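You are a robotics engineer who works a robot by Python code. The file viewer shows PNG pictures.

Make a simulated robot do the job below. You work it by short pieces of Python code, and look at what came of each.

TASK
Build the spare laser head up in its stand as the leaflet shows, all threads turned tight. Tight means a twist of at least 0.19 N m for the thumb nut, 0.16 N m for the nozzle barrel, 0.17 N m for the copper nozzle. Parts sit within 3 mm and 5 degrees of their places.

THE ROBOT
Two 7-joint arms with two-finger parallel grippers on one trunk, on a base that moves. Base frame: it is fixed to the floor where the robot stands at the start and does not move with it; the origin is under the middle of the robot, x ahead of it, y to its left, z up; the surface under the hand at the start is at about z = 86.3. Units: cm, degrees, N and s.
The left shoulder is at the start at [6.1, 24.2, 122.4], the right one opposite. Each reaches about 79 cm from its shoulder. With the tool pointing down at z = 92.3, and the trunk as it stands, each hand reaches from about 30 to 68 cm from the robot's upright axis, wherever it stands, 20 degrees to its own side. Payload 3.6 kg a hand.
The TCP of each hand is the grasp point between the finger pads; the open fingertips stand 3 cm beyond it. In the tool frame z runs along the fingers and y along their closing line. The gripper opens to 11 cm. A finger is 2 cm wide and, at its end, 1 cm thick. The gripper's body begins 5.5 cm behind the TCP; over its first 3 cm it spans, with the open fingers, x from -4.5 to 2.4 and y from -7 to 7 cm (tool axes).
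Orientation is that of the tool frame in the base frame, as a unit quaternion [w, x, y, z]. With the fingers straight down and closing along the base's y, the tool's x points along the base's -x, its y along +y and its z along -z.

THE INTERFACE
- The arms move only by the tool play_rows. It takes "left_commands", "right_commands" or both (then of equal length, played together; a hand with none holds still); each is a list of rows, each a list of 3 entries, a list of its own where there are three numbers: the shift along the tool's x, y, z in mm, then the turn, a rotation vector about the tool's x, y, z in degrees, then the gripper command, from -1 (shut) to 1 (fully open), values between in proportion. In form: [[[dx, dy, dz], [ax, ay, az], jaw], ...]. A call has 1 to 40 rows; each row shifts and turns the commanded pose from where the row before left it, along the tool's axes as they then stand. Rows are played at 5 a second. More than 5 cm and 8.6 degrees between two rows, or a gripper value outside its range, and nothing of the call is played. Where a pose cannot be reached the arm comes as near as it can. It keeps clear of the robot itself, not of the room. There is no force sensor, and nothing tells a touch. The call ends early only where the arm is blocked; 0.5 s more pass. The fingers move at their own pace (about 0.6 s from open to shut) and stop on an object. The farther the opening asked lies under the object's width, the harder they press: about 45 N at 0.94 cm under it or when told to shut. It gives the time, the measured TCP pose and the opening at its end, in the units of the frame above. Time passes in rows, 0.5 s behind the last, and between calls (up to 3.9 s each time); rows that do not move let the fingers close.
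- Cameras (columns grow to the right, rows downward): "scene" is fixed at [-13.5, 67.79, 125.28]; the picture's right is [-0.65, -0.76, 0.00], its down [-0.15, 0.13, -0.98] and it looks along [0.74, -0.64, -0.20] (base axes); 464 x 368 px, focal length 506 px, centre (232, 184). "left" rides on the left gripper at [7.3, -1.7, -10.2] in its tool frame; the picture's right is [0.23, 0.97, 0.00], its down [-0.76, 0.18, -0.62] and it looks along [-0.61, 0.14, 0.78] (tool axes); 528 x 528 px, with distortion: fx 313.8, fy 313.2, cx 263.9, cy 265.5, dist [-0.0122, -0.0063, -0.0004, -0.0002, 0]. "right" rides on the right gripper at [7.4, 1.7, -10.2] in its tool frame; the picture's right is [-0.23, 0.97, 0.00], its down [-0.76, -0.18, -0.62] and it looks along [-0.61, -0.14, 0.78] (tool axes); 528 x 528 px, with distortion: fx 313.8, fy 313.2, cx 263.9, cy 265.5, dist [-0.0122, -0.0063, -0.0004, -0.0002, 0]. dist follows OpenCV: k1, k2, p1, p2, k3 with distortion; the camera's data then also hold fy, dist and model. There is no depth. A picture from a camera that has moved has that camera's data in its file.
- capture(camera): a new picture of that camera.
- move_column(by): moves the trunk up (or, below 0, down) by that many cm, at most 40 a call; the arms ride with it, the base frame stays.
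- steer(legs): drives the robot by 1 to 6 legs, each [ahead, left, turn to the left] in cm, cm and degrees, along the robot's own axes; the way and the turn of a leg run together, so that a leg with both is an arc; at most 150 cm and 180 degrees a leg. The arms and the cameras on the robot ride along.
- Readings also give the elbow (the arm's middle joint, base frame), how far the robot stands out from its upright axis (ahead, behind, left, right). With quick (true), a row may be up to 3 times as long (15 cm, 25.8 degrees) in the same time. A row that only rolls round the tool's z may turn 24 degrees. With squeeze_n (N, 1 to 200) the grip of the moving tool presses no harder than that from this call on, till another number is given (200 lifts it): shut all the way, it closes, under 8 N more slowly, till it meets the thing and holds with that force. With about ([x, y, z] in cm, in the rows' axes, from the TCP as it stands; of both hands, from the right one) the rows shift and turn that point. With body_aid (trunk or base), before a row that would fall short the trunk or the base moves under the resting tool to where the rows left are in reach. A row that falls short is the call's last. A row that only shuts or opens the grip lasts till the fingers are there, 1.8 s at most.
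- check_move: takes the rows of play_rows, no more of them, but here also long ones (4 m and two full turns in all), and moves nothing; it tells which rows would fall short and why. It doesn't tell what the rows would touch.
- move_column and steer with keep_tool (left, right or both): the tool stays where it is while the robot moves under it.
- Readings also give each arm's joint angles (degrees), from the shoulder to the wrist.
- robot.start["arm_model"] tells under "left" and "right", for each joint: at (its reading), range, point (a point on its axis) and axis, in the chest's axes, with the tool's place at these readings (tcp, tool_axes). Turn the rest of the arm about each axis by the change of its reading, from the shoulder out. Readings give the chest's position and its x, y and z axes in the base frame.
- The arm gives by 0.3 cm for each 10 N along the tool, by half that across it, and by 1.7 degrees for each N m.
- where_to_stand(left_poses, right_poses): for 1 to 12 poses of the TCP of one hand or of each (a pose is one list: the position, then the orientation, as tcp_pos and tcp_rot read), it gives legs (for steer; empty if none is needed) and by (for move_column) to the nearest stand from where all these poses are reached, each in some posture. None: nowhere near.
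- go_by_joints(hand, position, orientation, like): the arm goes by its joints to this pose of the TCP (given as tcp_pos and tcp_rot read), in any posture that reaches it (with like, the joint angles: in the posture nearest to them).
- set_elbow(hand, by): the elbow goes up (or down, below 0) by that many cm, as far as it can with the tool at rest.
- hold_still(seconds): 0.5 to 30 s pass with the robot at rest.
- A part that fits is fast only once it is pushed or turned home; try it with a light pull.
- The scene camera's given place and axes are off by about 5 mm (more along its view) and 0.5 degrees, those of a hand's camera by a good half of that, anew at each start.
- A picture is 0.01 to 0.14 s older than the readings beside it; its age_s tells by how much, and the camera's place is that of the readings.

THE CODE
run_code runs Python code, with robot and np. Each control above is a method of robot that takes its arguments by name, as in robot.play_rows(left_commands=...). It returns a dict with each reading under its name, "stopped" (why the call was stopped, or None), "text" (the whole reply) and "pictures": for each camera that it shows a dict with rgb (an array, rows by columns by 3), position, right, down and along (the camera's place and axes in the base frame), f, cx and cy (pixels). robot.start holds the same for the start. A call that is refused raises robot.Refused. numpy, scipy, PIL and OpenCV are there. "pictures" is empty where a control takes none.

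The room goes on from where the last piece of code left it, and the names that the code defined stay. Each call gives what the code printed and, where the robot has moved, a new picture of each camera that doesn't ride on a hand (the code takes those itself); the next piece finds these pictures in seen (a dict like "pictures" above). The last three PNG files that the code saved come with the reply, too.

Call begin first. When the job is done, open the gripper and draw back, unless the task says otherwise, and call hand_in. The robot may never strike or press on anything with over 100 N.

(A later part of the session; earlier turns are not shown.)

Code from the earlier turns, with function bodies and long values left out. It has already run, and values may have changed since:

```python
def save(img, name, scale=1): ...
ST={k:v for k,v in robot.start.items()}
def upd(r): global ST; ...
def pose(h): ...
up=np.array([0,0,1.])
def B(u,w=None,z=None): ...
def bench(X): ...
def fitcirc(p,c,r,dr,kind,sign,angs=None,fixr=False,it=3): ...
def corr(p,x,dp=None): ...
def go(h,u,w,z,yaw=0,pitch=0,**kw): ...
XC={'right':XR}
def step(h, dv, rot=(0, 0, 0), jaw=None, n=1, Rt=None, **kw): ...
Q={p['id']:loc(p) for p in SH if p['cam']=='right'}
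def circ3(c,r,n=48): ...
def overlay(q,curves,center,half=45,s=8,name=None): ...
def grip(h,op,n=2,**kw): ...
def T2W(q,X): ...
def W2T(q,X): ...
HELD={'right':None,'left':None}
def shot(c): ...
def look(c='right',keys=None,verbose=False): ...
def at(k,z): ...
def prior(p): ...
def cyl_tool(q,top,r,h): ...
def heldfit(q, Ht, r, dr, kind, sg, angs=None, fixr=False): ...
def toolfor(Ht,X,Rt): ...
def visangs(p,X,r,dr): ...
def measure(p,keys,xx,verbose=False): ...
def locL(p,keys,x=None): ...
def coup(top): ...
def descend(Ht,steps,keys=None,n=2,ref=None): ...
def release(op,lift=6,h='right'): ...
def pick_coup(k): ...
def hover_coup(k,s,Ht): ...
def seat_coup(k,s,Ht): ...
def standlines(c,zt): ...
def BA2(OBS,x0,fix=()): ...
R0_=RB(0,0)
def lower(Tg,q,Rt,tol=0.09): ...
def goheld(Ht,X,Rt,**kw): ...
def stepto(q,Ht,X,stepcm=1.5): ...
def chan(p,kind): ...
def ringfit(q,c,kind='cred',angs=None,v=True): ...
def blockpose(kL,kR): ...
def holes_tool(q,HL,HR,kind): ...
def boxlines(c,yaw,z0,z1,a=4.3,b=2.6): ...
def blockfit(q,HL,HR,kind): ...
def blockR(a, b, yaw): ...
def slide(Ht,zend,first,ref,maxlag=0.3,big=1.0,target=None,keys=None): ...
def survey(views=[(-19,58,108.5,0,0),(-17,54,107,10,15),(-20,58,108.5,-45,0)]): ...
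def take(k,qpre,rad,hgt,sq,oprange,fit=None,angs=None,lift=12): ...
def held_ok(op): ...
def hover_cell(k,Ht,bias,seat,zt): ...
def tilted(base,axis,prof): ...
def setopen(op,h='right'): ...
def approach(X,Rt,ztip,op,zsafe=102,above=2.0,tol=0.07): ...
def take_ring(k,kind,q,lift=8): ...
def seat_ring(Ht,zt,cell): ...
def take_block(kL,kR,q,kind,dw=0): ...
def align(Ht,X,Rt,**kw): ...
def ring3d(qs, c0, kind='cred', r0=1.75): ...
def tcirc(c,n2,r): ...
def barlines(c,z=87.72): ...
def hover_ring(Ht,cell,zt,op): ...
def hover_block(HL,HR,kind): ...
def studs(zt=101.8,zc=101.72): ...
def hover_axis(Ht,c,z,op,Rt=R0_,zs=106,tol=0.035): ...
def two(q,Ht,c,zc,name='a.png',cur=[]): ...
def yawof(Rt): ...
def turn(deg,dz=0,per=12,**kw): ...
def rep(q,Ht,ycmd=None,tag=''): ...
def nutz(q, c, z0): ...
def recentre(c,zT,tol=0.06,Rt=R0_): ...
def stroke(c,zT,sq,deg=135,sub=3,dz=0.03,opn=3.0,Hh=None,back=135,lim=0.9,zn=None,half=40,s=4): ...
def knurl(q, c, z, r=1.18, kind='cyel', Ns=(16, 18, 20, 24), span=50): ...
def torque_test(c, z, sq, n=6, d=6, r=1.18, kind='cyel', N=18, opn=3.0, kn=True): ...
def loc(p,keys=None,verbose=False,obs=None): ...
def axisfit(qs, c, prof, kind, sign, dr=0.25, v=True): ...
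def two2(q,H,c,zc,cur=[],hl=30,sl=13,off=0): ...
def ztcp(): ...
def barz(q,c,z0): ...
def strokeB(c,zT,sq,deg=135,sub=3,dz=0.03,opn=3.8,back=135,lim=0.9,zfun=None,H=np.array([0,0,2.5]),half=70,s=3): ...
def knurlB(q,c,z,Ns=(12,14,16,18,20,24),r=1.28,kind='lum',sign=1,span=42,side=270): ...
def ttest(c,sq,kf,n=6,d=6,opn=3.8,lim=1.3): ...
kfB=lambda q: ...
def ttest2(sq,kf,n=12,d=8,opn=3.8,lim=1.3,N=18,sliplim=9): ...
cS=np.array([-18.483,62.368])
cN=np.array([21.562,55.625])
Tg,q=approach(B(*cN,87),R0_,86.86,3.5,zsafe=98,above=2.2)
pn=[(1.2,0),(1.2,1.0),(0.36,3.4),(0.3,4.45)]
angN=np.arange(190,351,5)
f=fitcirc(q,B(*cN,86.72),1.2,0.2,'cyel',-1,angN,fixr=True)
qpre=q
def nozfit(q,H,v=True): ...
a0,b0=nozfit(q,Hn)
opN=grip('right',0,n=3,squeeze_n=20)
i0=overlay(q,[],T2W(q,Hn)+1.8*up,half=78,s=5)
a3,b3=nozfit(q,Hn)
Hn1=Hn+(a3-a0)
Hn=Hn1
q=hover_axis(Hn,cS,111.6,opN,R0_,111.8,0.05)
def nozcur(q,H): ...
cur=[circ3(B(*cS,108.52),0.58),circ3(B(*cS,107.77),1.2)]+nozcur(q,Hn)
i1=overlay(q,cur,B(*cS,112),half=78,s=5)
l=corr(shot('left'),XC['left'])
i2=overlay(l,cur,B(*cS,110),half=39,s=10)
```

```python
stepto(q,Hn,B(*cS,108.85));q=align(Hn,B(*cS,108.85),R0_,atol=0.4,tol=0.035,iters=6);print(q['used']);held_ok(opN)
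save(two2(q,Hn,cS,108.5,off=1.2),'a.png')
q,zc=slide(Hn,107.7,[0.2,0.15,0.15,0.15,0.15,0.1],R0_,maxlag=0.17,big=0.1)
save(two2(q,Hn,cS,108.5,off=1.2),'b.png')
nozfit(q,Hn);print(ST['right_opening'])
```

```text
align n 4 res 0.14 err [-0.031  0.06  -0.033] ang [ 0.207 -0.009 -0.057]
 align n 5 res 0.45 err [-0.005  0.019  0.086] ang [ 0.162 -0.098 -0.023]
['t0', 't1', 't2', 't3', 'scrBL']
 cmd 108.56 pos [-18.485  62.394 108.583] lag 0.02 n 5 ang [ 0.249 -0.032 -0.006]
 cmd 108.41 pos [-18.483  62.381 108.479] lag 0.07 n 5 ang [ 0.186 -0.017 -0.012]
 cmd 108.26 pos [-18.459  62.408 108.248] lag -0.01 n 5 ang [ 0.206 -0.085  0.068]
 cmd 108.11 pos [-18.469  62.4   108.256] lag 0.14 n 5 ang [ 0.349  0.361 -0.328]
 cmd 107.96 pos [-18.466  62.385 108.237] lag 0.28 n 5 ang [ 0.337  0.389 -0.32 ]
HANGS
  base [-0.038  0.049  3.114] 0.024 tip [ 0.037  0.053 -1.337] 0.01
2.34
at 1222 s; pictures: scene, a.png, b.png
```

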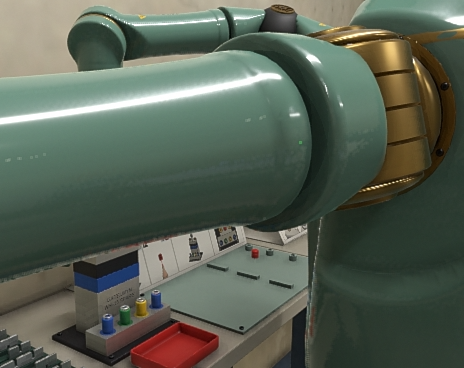

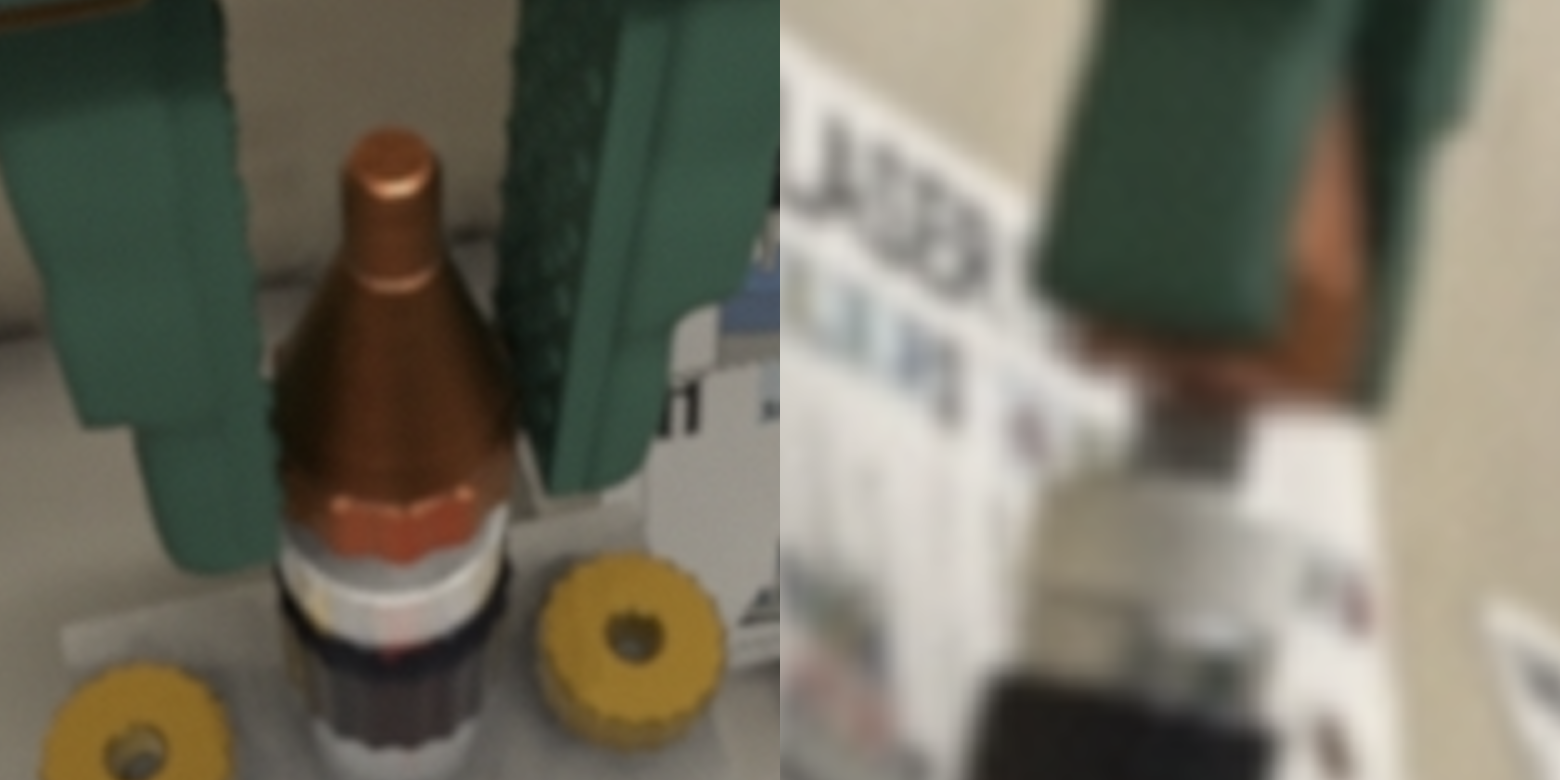

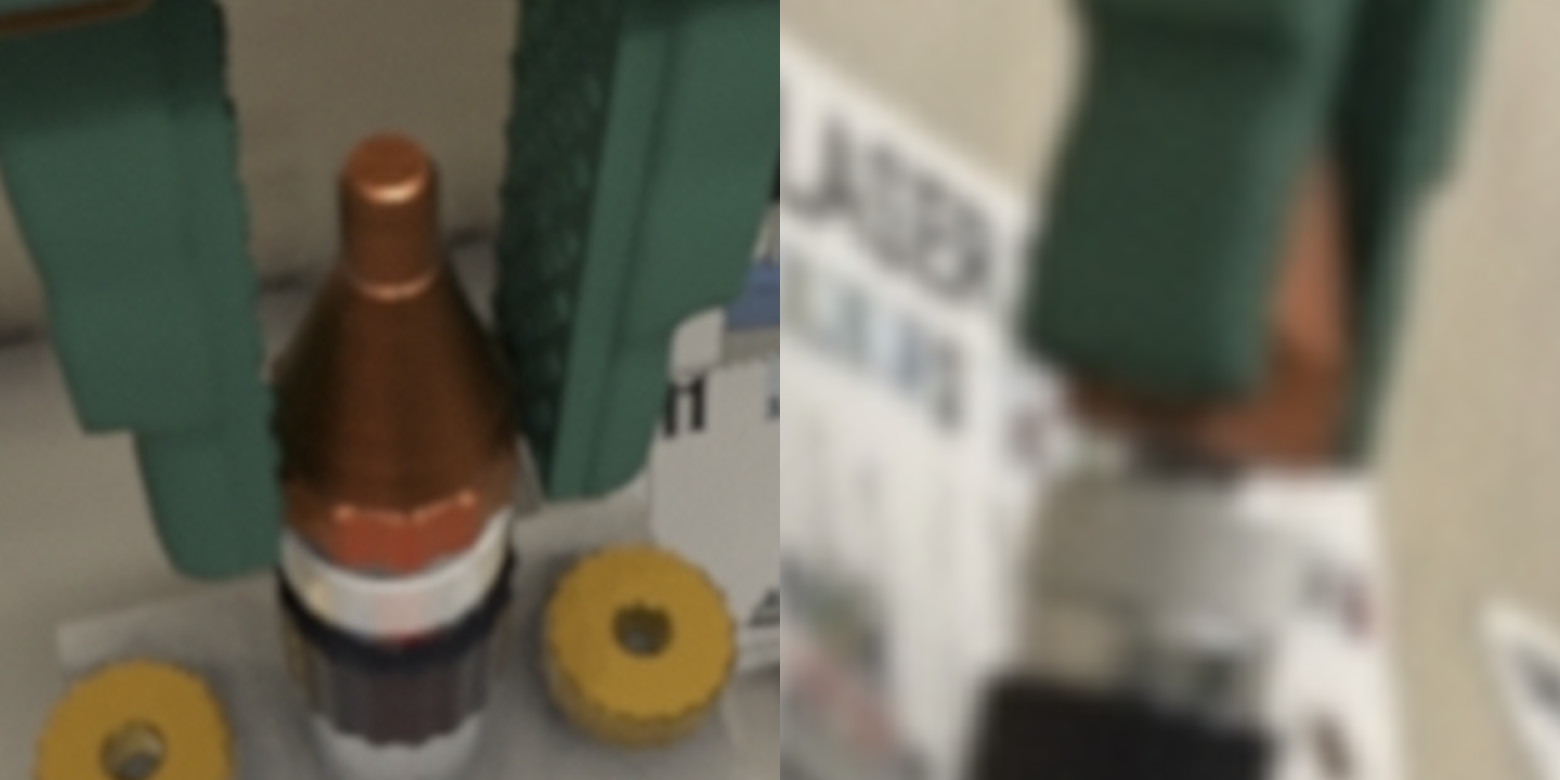

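```python
Ht=Hn.copy()
q=look();yc=yawof(q['TR']);rep(q,Hn,yc,'start');ims=[]
for i in range(3):
    r=turn(45,dz=0.015,per=9,about=[0.0,0.03,0]);yc-=45;q=look();rep(q,Hn,yc,str(i))
    ims.append(overlay(q,[],T2W(q,Hn)+1.2*up,half=78,s=3))
    if r['stopped'] or (yawof(q['TR'])-yc+180)%360-180>1.0: break
print('z',ztcp())
for d in(0.15,0.12,0.12,0.13):
    step('right',(0,0,d),n=2,Rt=q['TR']);q=look();print(d,round(ztcp(),3),end=' ');rep(q,Hn)
ims.append(overlay(q,[],T2W(q,Hn)+1.2*up,half=78,s=3))
save(np.hstack(ims),'a.png')
```

```text
start pos [-18.462  62.39  108.231] yaw -0.32 ylag 0.00 tilt [-0.34  0.39] n 4 op 2.34 j7 -146.0
0 pos [-18.473  62.352 108.164] yaw -45.02 ylag 0.30 tilt [-0.03  0.29] n 5 op 2.27 j7 -101.2
1 pos [-18.455  62.346 108.124] yaw -90.0 ylag 0.32 tilt [0.09 0.22] n 5 op 2.27 j7 -56.5
2 pos [-18.458  62.385 108.183] yaw -135.17 ylag 0.16 tilt [-0.04  0.18] n 2 op 2.27 j7 -11.6
z 111.19
0.15 111.29  pos [-18.456  62.407 108.187] yaw -135.48  tilt [-0.05  0.11] n 2 op 2.27 j7 -11.3
0.12 111.29  pos [-18.455  62.394 108.196] yaw -135.43  tilt [-0.04  0.09] n 2 op 2.27 j7 -11.3
0.12 111.29  pos [-18.475  62.414 108.179] yaw -135.33  tilt [0.04 0.03] n 2 op 2.27 j7 -11.5
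0.13 111.29  pos [-18.473  62.419 108.183] yaw -135.29  tilt [0.04 0.02] n 2 op 2.27 j7 -11.5
at 1228 s; pictures: scene, a.png
```

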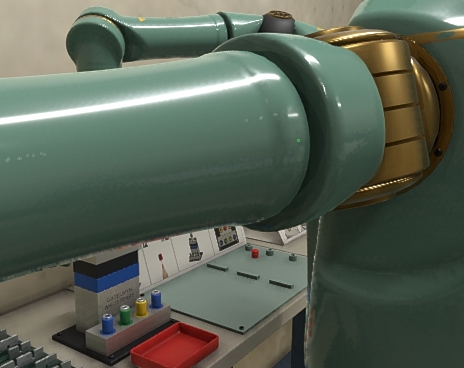

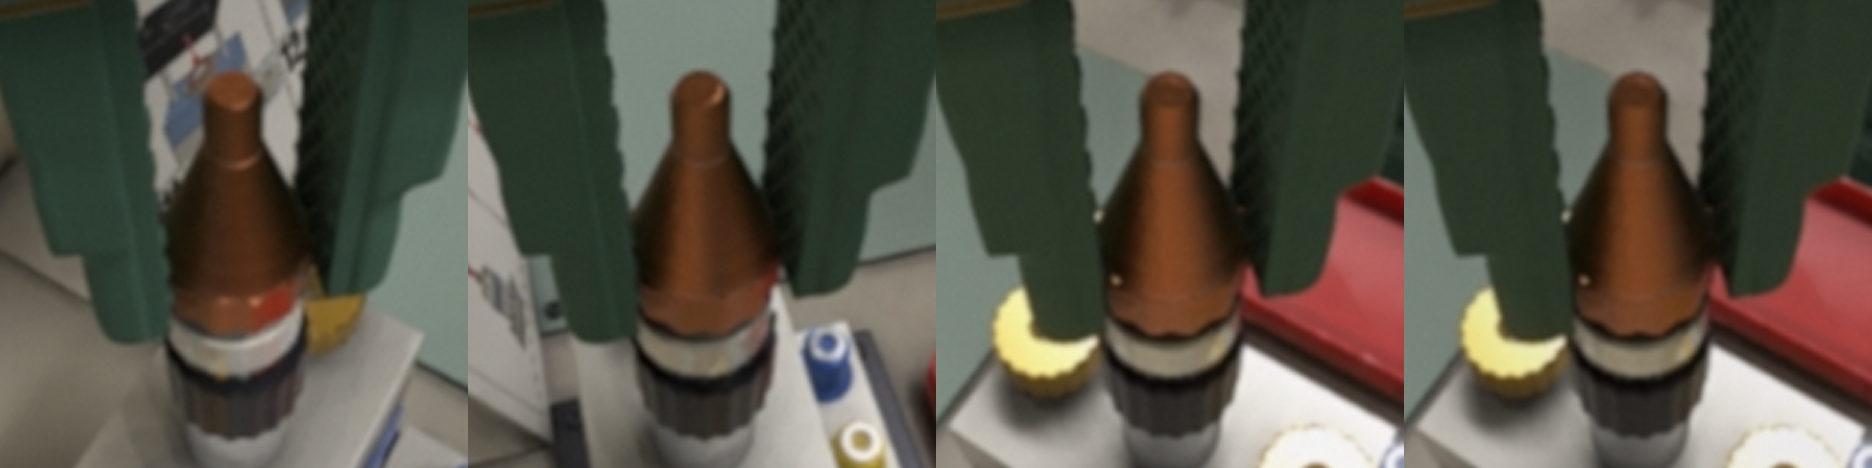

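```python
step('right',(0,0,-0.25),n=2,Rt=q['TR'])
def nozz(q,c=cS,zb=108.0):
    z0=zb+4.45;f=fitcirc(q,B(*c,z0),0.34,0.25,'cyel',-1,np.arange(0,181,10)+yawof(q['TR']),fixr=True)
    if f is None: return None
    d=bench(f[0])[:2]-c;cb=bench(q['position']);v=c-cb[:2];t=np.linalg.norm(v)/(cb[2]-z0);v/=np.linalg.norm(v)
    return round(float(zb+(d@v+0.04)/t),3),round(float(d@[v[1],-v[0]]),3),round(f[2],3)
rows=[]
for k,zT in enumerate([111.25,111.2,111.15]):
    q,im,lags,done=strokeB(cS,zT,20,opn=3.6,zfun=nozz,lim=0.6,H=np.array([0,0,2.0]));rows.append(im)
    if done<135 or max(lags)>0.6: break
save(np.vstack(rows),'a.png')
```

```text
part z (108.236, 0.006, 0.014) lags [-0.24 -0.09 -0.21] op [2.34, 2.34, 2.34, 2.34] tcp [-18.435  62.412 111.274] done 135.0
 part z (108.22, 0.013, 0.015) lags [-0.19 -0.19 -0.18] op [2.37, 2.37, 2.37, 2.37] tcp [-18.456  62.36  111.216] done 135.0
 part z (108.163, 0.023, 0.01) lags [ 0.09  0.03 -0.05] op [2.34, 2.34, 2.33, 2.33] tcp [-18.466  62.342 111.136] done 135.0
at 1253 s; pictures: scene, a.png
```

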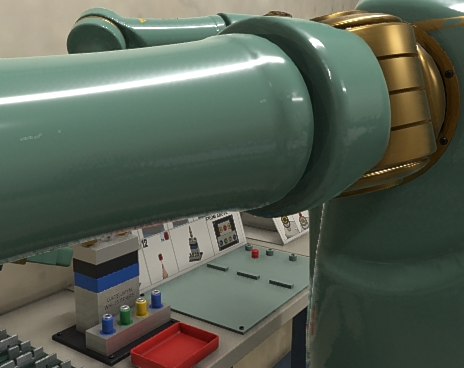

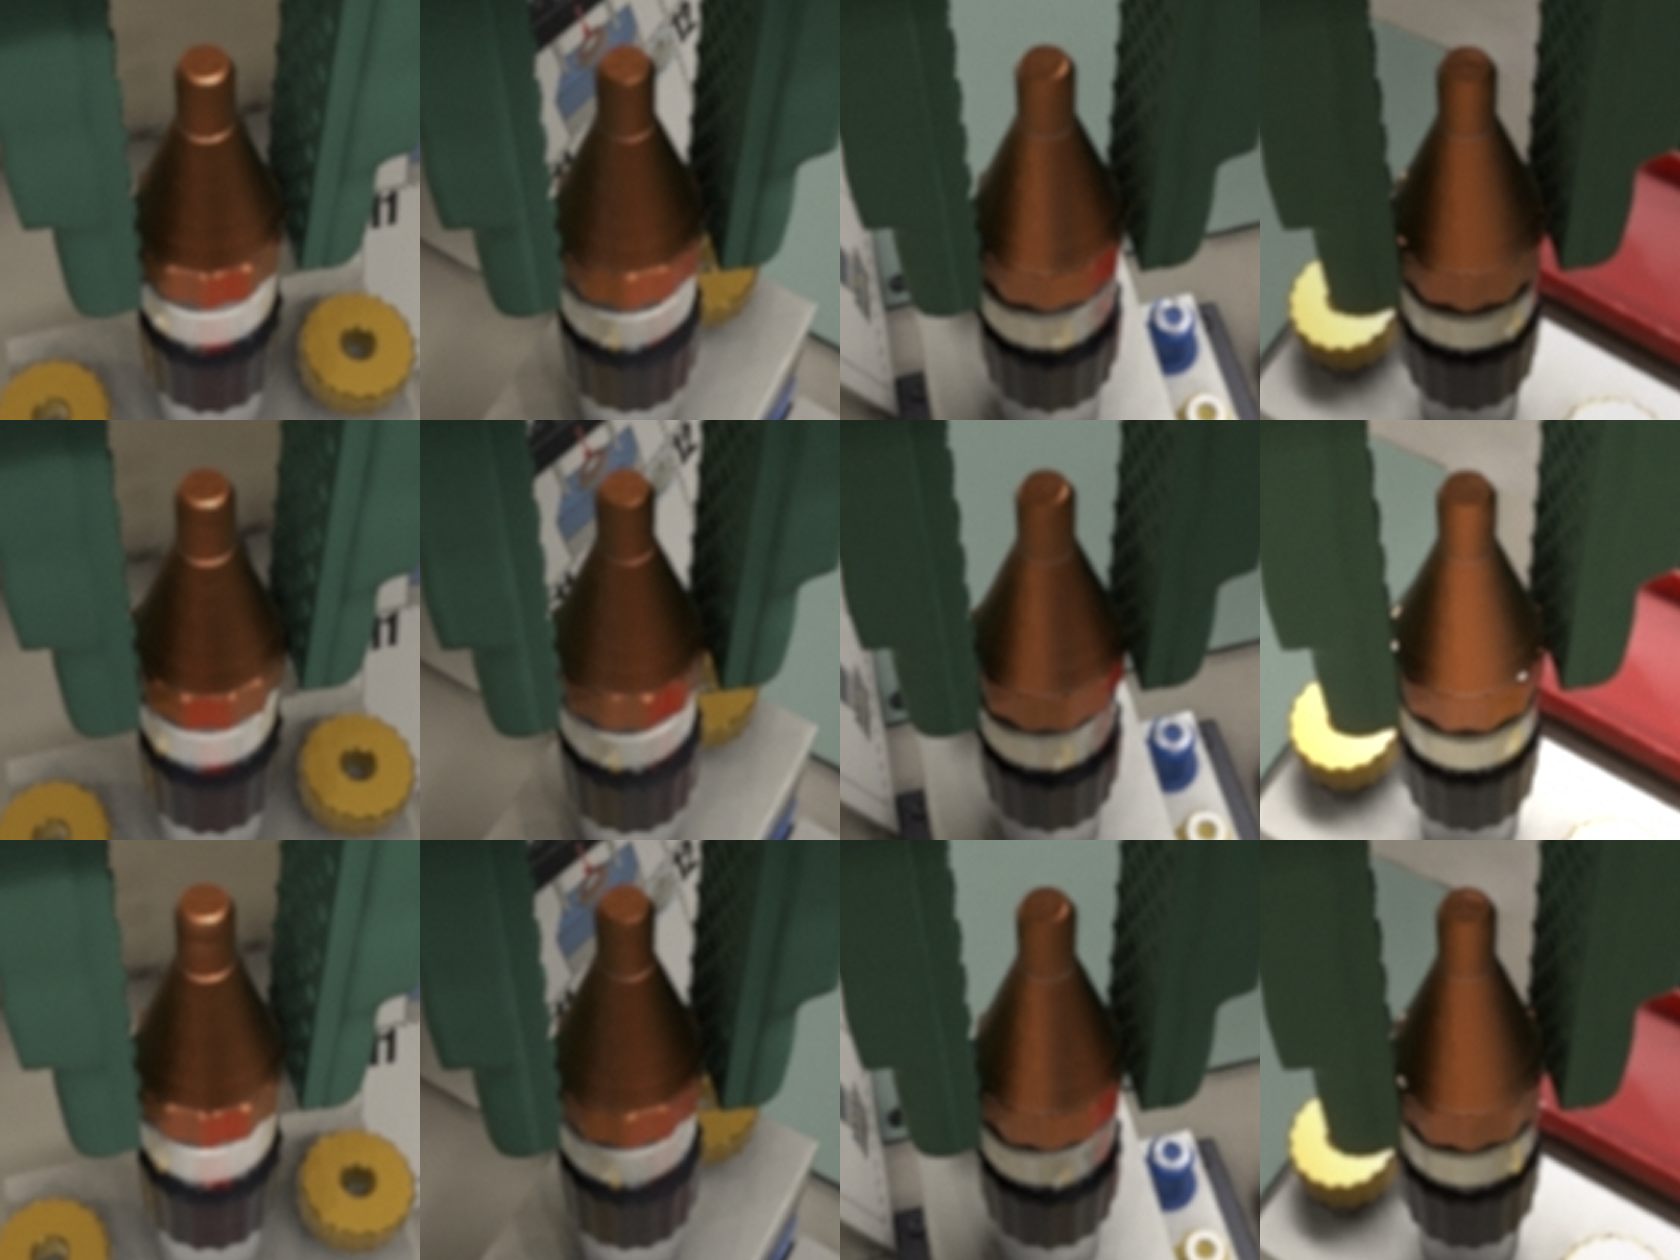

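```python
kfN=lambda q,zb=107.9,Ns=(12,):knurlB(q,cS,zb,Ns,r=1.16,kind='cyel',sign=-1,span=45)
rows=[]
for k,zT in enumerate([111.1,111.05,111.0]):
    q,im,lags,done=strokeB(cS,zT,20,opn=3.6,zfun=nozz,lim=0.6,H=np.array([0,0,2.0]));rows.append(im)
    ids=sorted(Q.keys())[-4:];print('   ',[(round(yawof(Q[i]['TR'])),kfN(Q[i],zT-3.1)[12]) for i in ids])
    if done<135 or max(lags)>0.6: break
save(np.vstack(rows),'a.png')
print(kfN(Q[ids[0]],107.9,(10,12,14,16)))
```

```text
part z (108.146, 0.005, 0.011) lags [ 0.41 -0.02  0.35] op [2.27, 2.27, 2.27, 2.27] tcp [-18.463  62.361 111.112] done 135.0
    [(0, (0.025, 3.7)), (-45, (0.018, -10.3)), (-90, (0.009, 2.9)), (-135, (0.017, -13.9))]
 part z (107.946, -0.003, 0.014) lags [ 0.01 -0.09 -0.22] op [2.33, 2.33, 2.33, 2.33] tcp [-18.411  62.352 111.011] done 135.0
    [(0, (0.028, -10.9)), (-45, (0.021, 3.2)), (-90, (0.015, -10.7)), (-135, (0.004, 5.7))]
 part z (107.96, -0.014, 0.011) lags [ 0.06 -0.14 -0.29] op [2.35, 2.35, 2.35, 2.35] tcp [-18.444  62.343 111.005] done 135.0
    [(0, (0.03, 2.9)), (-45, (0.032, -13.5)), (-90, (0.02, 2.7)), (-135, (0.014, 14.6))]
{10: (0.029, -14.9), 12: (0.03, 2.9), 14: (0.011, -9.9), 16: (0.009, -10.6)}
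at 1278 s; pictures: scene, a.png
```

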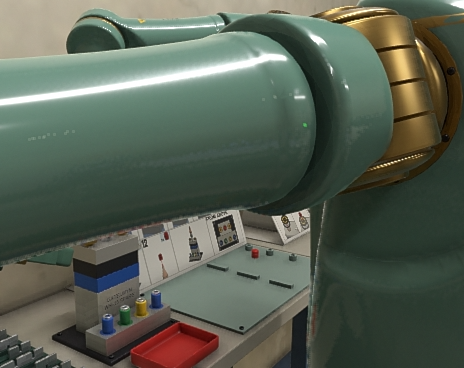

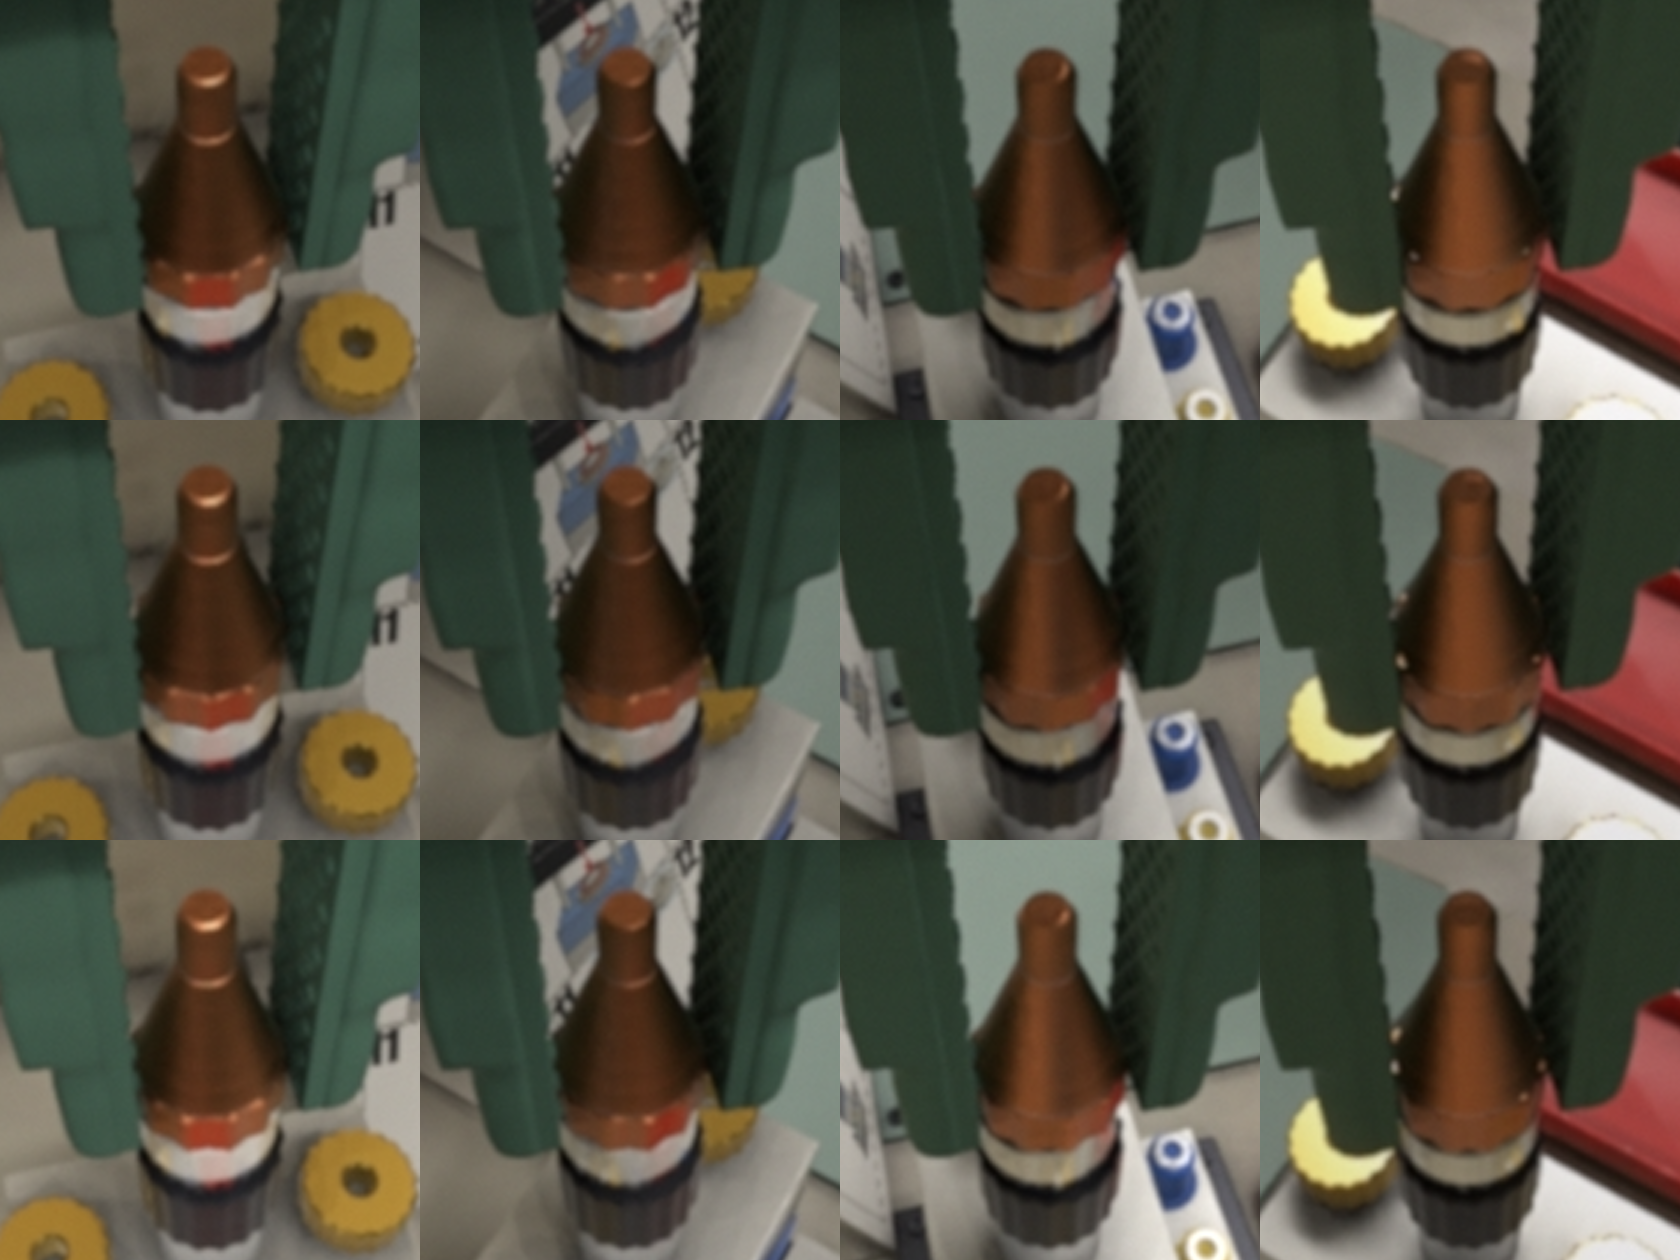

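```python
grip('right',3.6,n=2,squeeze_n=200);turn(-135,per=20);q=recentre(cS,110.97);turn(-8);turn(8)
q=look();print(nozz(q),bench(q['T']))
kf=lambda q:kfN(q,107.8)
q=ttest2(28,kf,n=14,d=8,opn=3.6,N=12,sliplim=10)
print(nozz(q))
save(two2(q,np.array([0,0,3.1]),cS,108.5,off=1.2),'a.png')
```

```text
align n 4 res 0.22 err [ 0.017 -0.021 -0.101] ang [0.093 0.321 0.138]
 align n 5 res 0.19 err [ 0.031  0.008 -0.003] ang [ 0.115  0.222 -0.1  ]
(107.926, 0.01, 0.009) [-18.515  62.376 110.999]
open {12: (0.033, -11.6)}
sq 28 closed lag -0.05 op 2.33 {12: (0.035, -12.4)}
  hand 8 part 8.5 lag 0.15 Nm 0.09 op 2.33 amp 0.031 pos [-18.474  62.376 110.873]
  hand 16 part 16.0 lag 0.33 Nm 0.19 op 2.33 amp 0.031 pos [-18.463  62.381 110.898]
  hand 24 part 22.0 lag 0.33 Nm 0.19 op 2.33 amp 0.033 pos [-18.407  62.358 110.882]
  hand 32 part 31.2 lag 0.38 Nm 0.22 op 2.33 amp 0.032 pos [-18.428  62.387 110.875]
  hand 40 part 36.8 lag 0.11 Nm 0.07 op 2.27 amp 0.035 pos [-18.44   62.394 110.861]
  hand 48 part 40.7 lag 0.36 Nm 0.21 op 2.25 amp 0.036 pos [-18.452  62.374 110.875]
  hand 56 part 48.6 lag 0.76 Nm 0.45 op 2.25 amp 0.038 pos [-18.451  62.379 110.861]
  hand 64 part 56.3 lag 0.13 Nm 0.07 op 2.25 amp 0.039 pos [-18.449  62.361 110.881]
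  hand 72 part 63.1 lag 0.45 Nm 0.26 op 2.25 amp 0.036 pos [-18.436  62.356 110.894]
  hand 80 part 71.8 lag 0.04 Nm 0.02 op 2.25 amp 0.029 pos [-18.441  62.354 110.911]
  hand 88 part 79.0 lag 0.46 Nm 0.27 op 2.25 amp 0.028 pos [-18.433  62.335 110.9  ]
  hand 96 part 88.1 lag 0.46 Nm 0.27 op 2.25 amp 0.021 pos [-18.424  62.378 110.96 ]
  hand 104 part 80.4 lag 0.4 Nm 0.23 op 2.25 amp 0.008 pos [-18.426  62.326 110.911]
  opened lag 0.36 {12: (0.01, 6.7)}
  back {12: (0.035, 11.6)}
(107.838, -0.002, 0.012)
at 1296 s; pictures: scene, a.png
```

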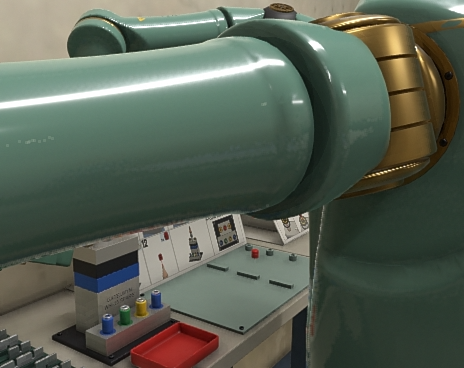

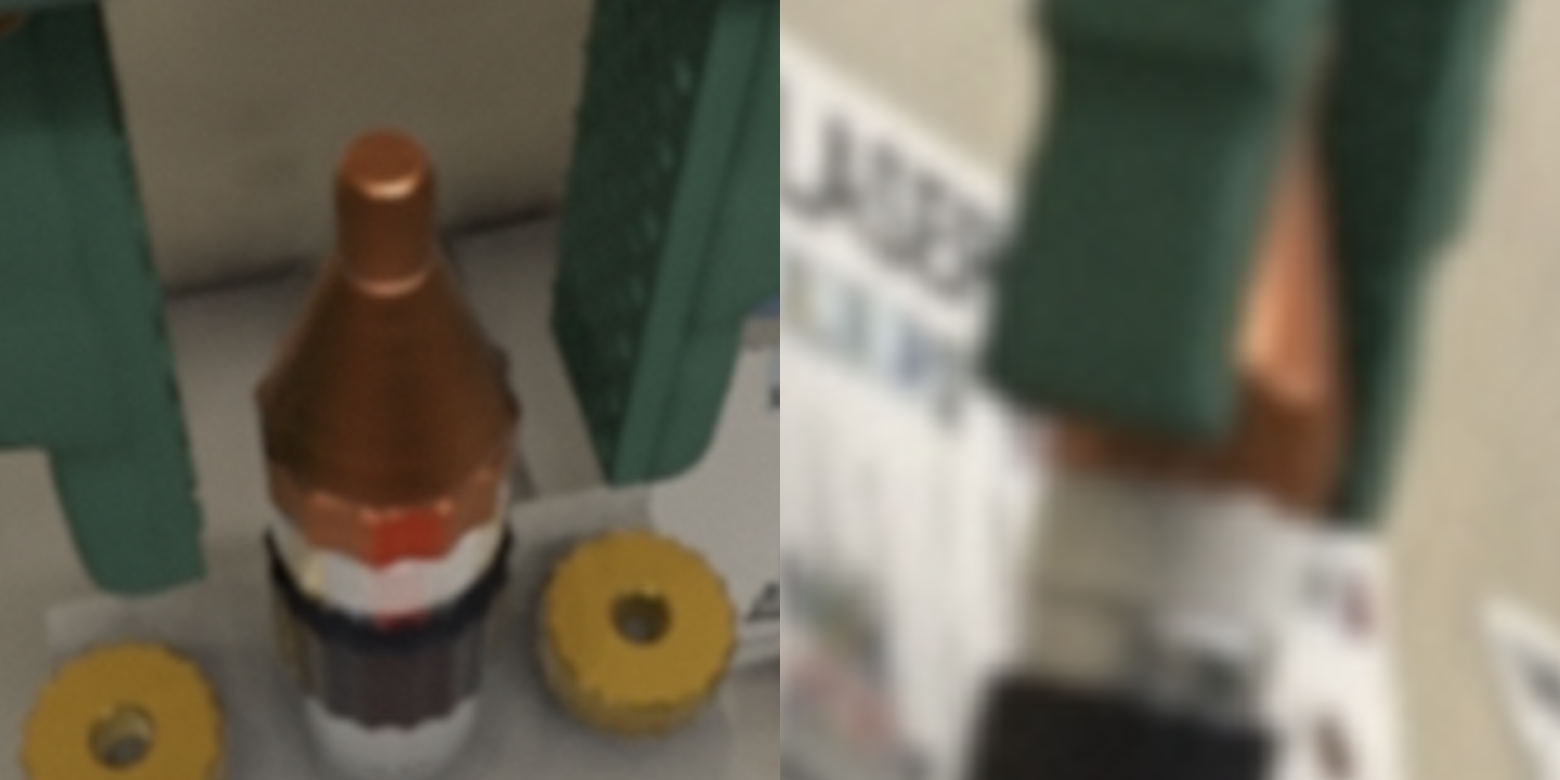

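```python
q=recentre(cS,110.95);turn(-8);turn(8)
q=ttest2(28,kf,n=12,d=5,opn=3.6,N=12,sliplim=14)
print(nozz(q),kfB(q))
```

```text
align n 5 res 0.18 err [0.008 0.018 0.007] ang [0.129 0.258 0.194]
open {12: (0.035, 12.3)}
sq 28 closed lag 0.03 op 2.25 {12: (0.039, 11.7)}
  hand 5 part 5.1 lag 0.3 Nm 0.18 op 2.25 amp 0.034 pos [-18.467  62.345 110.918]
  hand 10 part 9.8 lag 0.39 Nm 0.23 op 2.25 amp 0.036 pos [-18.461  62.341 110.909]
  hand 15 part 14.5 lag 0.47 Nm 0.28 op 2.25 amp 0.037 pos [-18.464  62.325 110.913]
  hand 20 part 19.3 lag 0.62 Nm 0.37 op 2.25 amp 0.038 pos [-18.461  62.324 110.875]
  hand 25 part 25.2 lag 0.29 Nm 0.17 op 2.25 amp 0.038 pos [-18.47   62.332 110.882]
  hand 30 part 30.3 lag 0.47 Nm 0.28 op 2.25 amp 0.038 pos [-18.474  62.346 110.882]
  hand 35 part 34.8 lag 0.56 Nm 0.33 op 2.25 amp 0.04 pos [-18.473  62.327 110.835]
  hand 40 part 39.9 lag 0.56 Nm 0.33 op 2.25 amp 0.04 pos [-18.48   62.342 110.88 ]
  hand 45 part 44.8 lag 0.54 Nm 0.32 op 2.25 amp 0.041 pos [-18.478  62.34  110.857]
  hand 50 part 49.8 lag 0.71 Nm 0.42 op 2.25 amp 0.04 pos [-18.472  62.352 110.843]
  hand 55 part 54.2 lag 0.64 Nm 0.37 op 2.25 amp 0.039 pos [-18.48   62.328 110.871]
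  hand 60 part 59.5 lag 0.83 Nm 0.49 op 2.25 amp 0.036 pos [-18.488  62.354 110.915]
  opened lag 0.07 {12: (0.035, 11.7)}
  back {12: (0.036, 13.0)}
(107.818, 0.021, 0.015) {18: (0.023, 6.3)}
at 1309 s; pictures: scene
```

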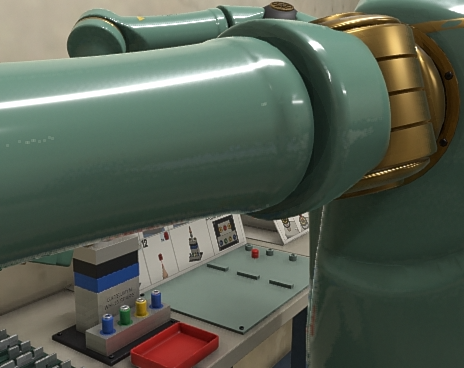

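```python
def lagrun(n,d):
    q=look();yc=yawof(q['TR']);yr=yawof(pose('right')[1]);L=[];L2=[]
    for i in range(n):
        turn(d,per=4);yc-=d;yr-=d;q=look();L.append(yawof(q['TR'])-yc);L2.append(yawof(pose('right')[1])-yr)
    print('cam',np.round(L,2),'mean',np.mean(L).round(2));print('enc',np.round(L2,2),'mean',np.mean(L2).round(2))
    turn(-n*d-8,per=20);turn(8)
print(ST['right_opening'])
lagrun(12,5)
lagrun(12,5)
q=look();print(kf(q),nozz(q))
```

```text
3.53
cam [-0.    0.04 -0.07  0.27  0.11  0.2  -0.03  0.    0.18  0.36  0.2  -0.05] mean 0.1
enc [-0.08  0.1  -0.06  0.01  0.07  0.01 -0.21 -0.13  0.14  0.14  0.06 -0.09] mean -0.0
cam [-0.09  0.04 -0.02  0.14 -0.    0.05  0.05  0.27  0.01  0.29  0.07 -0.05] mean 0.06
enc [-0.08 -0.02 -0.06  0.12 -0.04  0.12  0.02  0.12  0.03  0.14 -0.05 -0.09] mean 0.02
{12: (0.039, 12.4)} (107.756, 0.013, 0.014)
at 1332 s; pictures: scene
```

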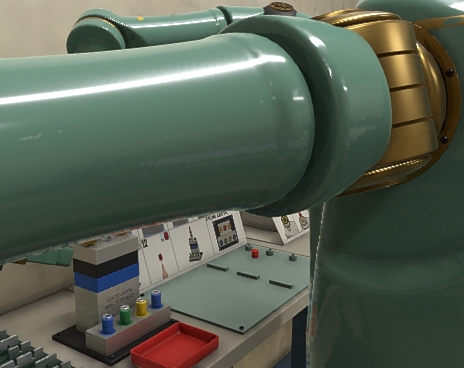

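```python
q=recentre(cS,110.97);turn(-8);turn(8)
q=ttest2(28,kf,n=10,d=3,opn=3.6,N=12,sliplim=8,lim=1.0)
print(nozz(q),kfB(q))
save(two2(q,np.array([0,0,3.1]),cS,108.5,off=1.2),'a.png')
```

```text
align n 5 res 0.24 err [0.002 0.05  0.01 ] ang [-0.025  0.25   0.163]
open {12: (0.036, 12.1)}
sq 28 closed lag -0.05 op 2.36 {12: (0.038, 12.2)}
  hand 3 part 0.5 lag 0.83 Nm 0.49 op 2.34 amp 0.035 pos [-18.461  62.326 110.977]
  hand 6 part -0.3 lag 0.23 Nm 0.14 op 2.34 amp 0.036 pos [-18.445  62.368 111.002]
  hand 9 part -0.4 lag 0.69 Nm 0.41 op 2.36 amp 0.034 pos [-18.452  62.374 111.002]
  opened lag -0.03 {12: (0.038, 12.3)}
  back {12: (0.035, 12.7)}
(107.848, 0.016, 0.014) {18: (0.022, 6.0)}
at 1338 s; pictures: scene, a.png
```

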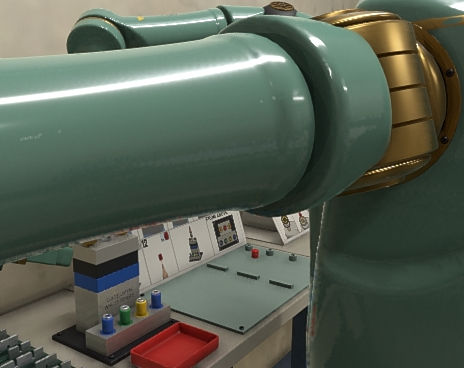

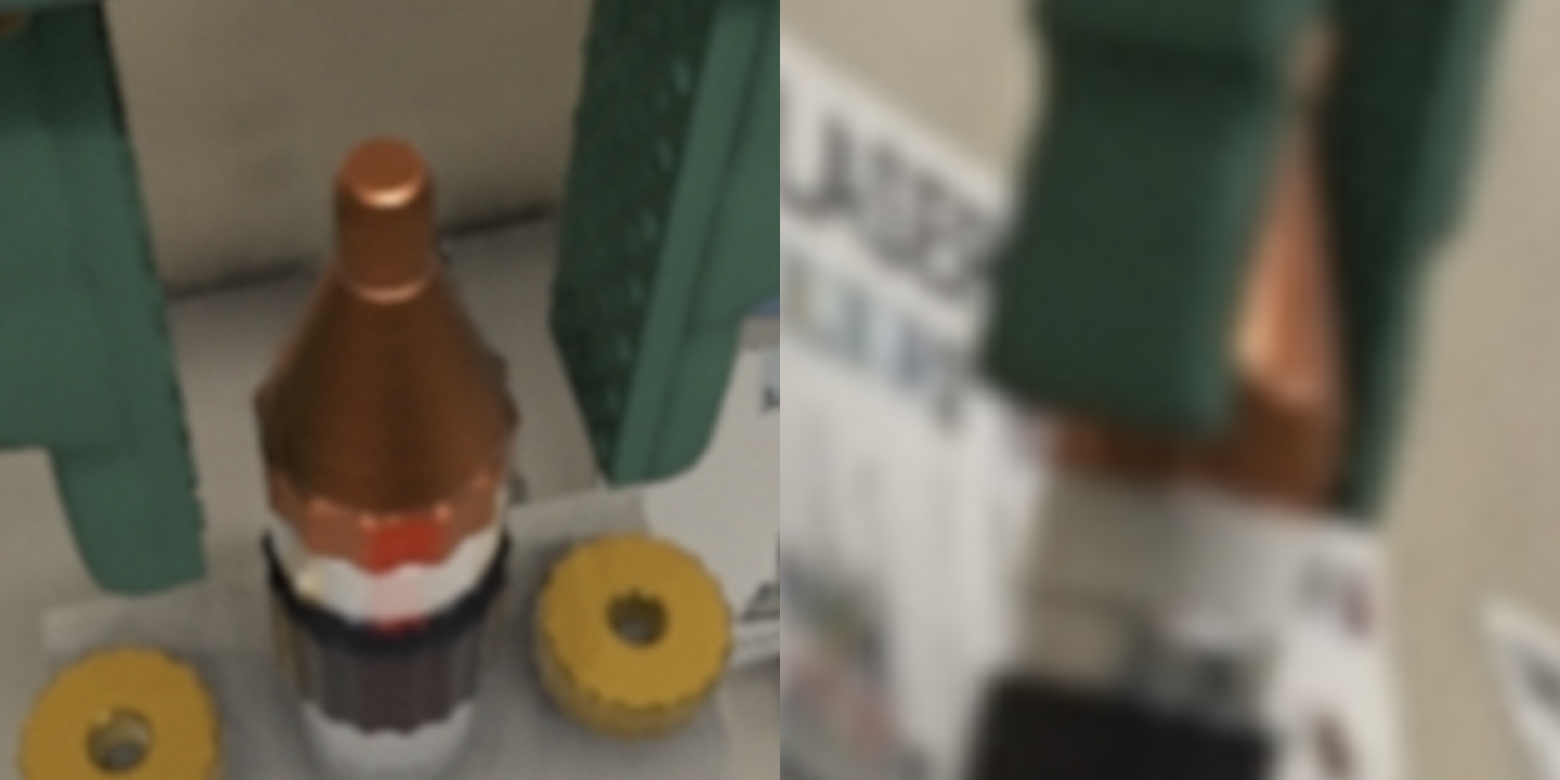

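```python
q=recentre(cS,110.93);turn(-8);turn(8)
q=look();print(kfB(q))
q=ttest2(36,kf,n=10,d=2.5,opn=3.6,N=12,sliplim=14,lim=1.05)
print(nozz(q),kfB(q),q['used'],q['res'])
```

```text
align n 4 res 0.1 err [-0.02  -0.002 -0.081] ang [-0.006  0.232 -0.122]
{18: (0.019, 5.4)}
open {12: (0.038, 11.9)}
sq 36 closed lag 0.03 op 2.33 {12: (0.037, 11.8)}
  hand 2.5 part 0.4 lag 0.58 Nm 0.34 op 2.33 amp 0.038 pos [-18.447  62.36  110.93 ]
  hand 5.0 part -0.3 lag 0.56 Nm 0.33 op 2.33 amp 0.034 pos [-18.435  62.374 110.957]
  hand 7.5 part 0.3 lag 0.61 Nm 0.36 op 2.33 amp 0.038 pos [-18.458  62.357 110.944]
  hand 10.0 part 1.5 lag 0.66 Nm 0.39 op 2.33 amp 0.038 pos [-18.473  62.389 110.92 ]
  hand 12.5 part 1.1 lag 0.3 Nm 0.18 op 2.31 amp 0.036 pos [-18.456  62.373 110.946]
  hand 15.0 part 0.9 lag 0.35 Nm 0.21 op 2.31 amp 0.034 pos [-18.449  62.388 110.959]
  opened lag 0.38 {12: (0.038, 11.3)}
  back {12: (0.036, 10.1)}
(107.808, -0.014, 0.01) {18: (0.018, 4.7)} ['t0', 't1', 't2', 't3', 'scrBL'] 0.2789608124255665
at 1346 s; pictures: scene
```

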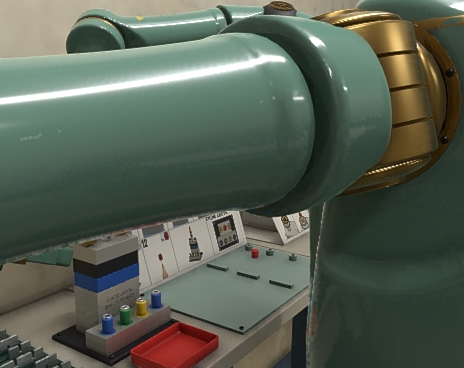

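```python
q=recentre(cS,110.93);turn(-8);turn(8);turn(14,per=7)
q=ttest2(32,kf,n=12,d=2.5,opn=3.6,N=12,sliplim=28,lim=1.1)
turn(-14-8);turn(8);q=look()
print(nozz(q),kf(q),kfB(q),q['used'],q['res'])
```

```text
align n 4 res 0.17 err [0.12  0.028 0.014] ang [-0.08   0.075 -0.035]
 align n 4 res 0.2 err [-0.011 -0.012  0.003] ang [-0.083  0.096 -0.005]
open {12: (0.04, 9.8)}
sq 32 closed lag -0.1 op 2.3 {12: (0.035, 10.3)}
  hand 2.5 part -0.7 lag 0.61 Nm 0.36 op 2.27 amp 0.036 pos [-18.435  62.382 110.972]
  hand 5.0 part -0.7 lag 0.1 Nm 0.06 op 2.26 amp 0.036 pos [-18.419  62.423 110.934]
  hand 7.5 part -1.0 lag 0.17 Nm 0.1 op 2.25 amp 0.038 pos [-18.415  62.381 110.914]
  hand 10.0 part 0.3 lag 0.46 Nm 0.27 op 2.25 amp 0.039 pos [-18.435  62.401 110.924]
  hand 12.5 part -0.2 lag 1.1 Nm 0.65 op 2.25 amp 0.038 pos [-18.422  62.369 110.969]
  hand 15.0 part 2.3 lag 0.97 Nm 0.57 op 2.25 amp 0.041 pos [-18.415  62.402 110.943]
  hand 17.5 part 5.3 lag 0.54 Nm 0.32 op 2.25 amp 0.041 pos [-18.427  62.392 110.925]
  hand 20.0 part 6.5 lag 1.16 Nm 0.68 op 2.25 amp 0.038 pos [-18.411  62.387 110.966]
  opened lag 0.28 {12: (0.04, 3.0)}
  back {12: (0.039, 2.5)}
(107.831, -0.0, 0.013) {12: (0.041, 3.5)} {18: (0.024, 1.0)} ['t0', 't1', 't3', 'scrBL'] 0.2036438171518853
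at 1357 s; pictures: scene
```

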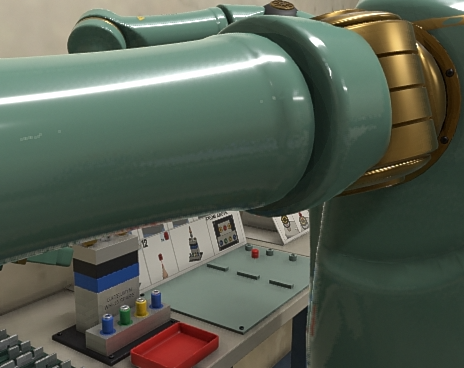

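```python
HELD['right']=None
setopen(5)
q=look();step('right',(0,0,6.5),n=5,Rt=q['TR'])
setopen(8)
ids=survey([(-18.5,61,117.5,0,0),(-18.5,61.5,117.5,-50,0),(-18.5,62,117.5,-100,0),(-18.5,58,117.5,0,15)])
qs=[Q[i] for i in ids]
print([(q['n'],round(q['res'],2)) for q in qs])
c1=axisfit(qs,cS,[(1.3,104.4),(1.3,104.9),(1.3,105.4),(1.3,105.9)],'lum',1)
c2=axisfit(qs,cS,[(0.4,111.6),(0.4,111.8),(0.4,112.0)],'cred',-1,dr=0.2)
pn=[(1.2,0),(1.2,1.0),(0.4,3.35),(0.33,4.45)]
ims=[overlay(q,[circ3(B(*cS,107.77+h),r) for r,h in pn],B(*cS,109),half=65,s=6) for q in qs]
save(np.vstack([np.hstack(ims[:2]),np.hstack(ims[2:])]),'a.png')
l=corr(shot('left'),XC['left'])
overlay(l,[],B(*cS,106.5),half=75,s=6,name='b.png');
```

```text
[(4, np.float64(0.15)), (6, np.float64(0.57)), (5, np.float64(0.16)), (4, np.float64(0.32))]
axis [-18.475  62.378] res [ 0.012  0.001 -0.002 -0.013] r [1.3  1.32 1.32 1.3 ]
axis [-18.472  62.377] res [ 0.013 -0.006  0.003 -0.009] r [0.35 0.35 0.36 0.35]
at 1368 s; pictures: scene, a.png, b.png
```

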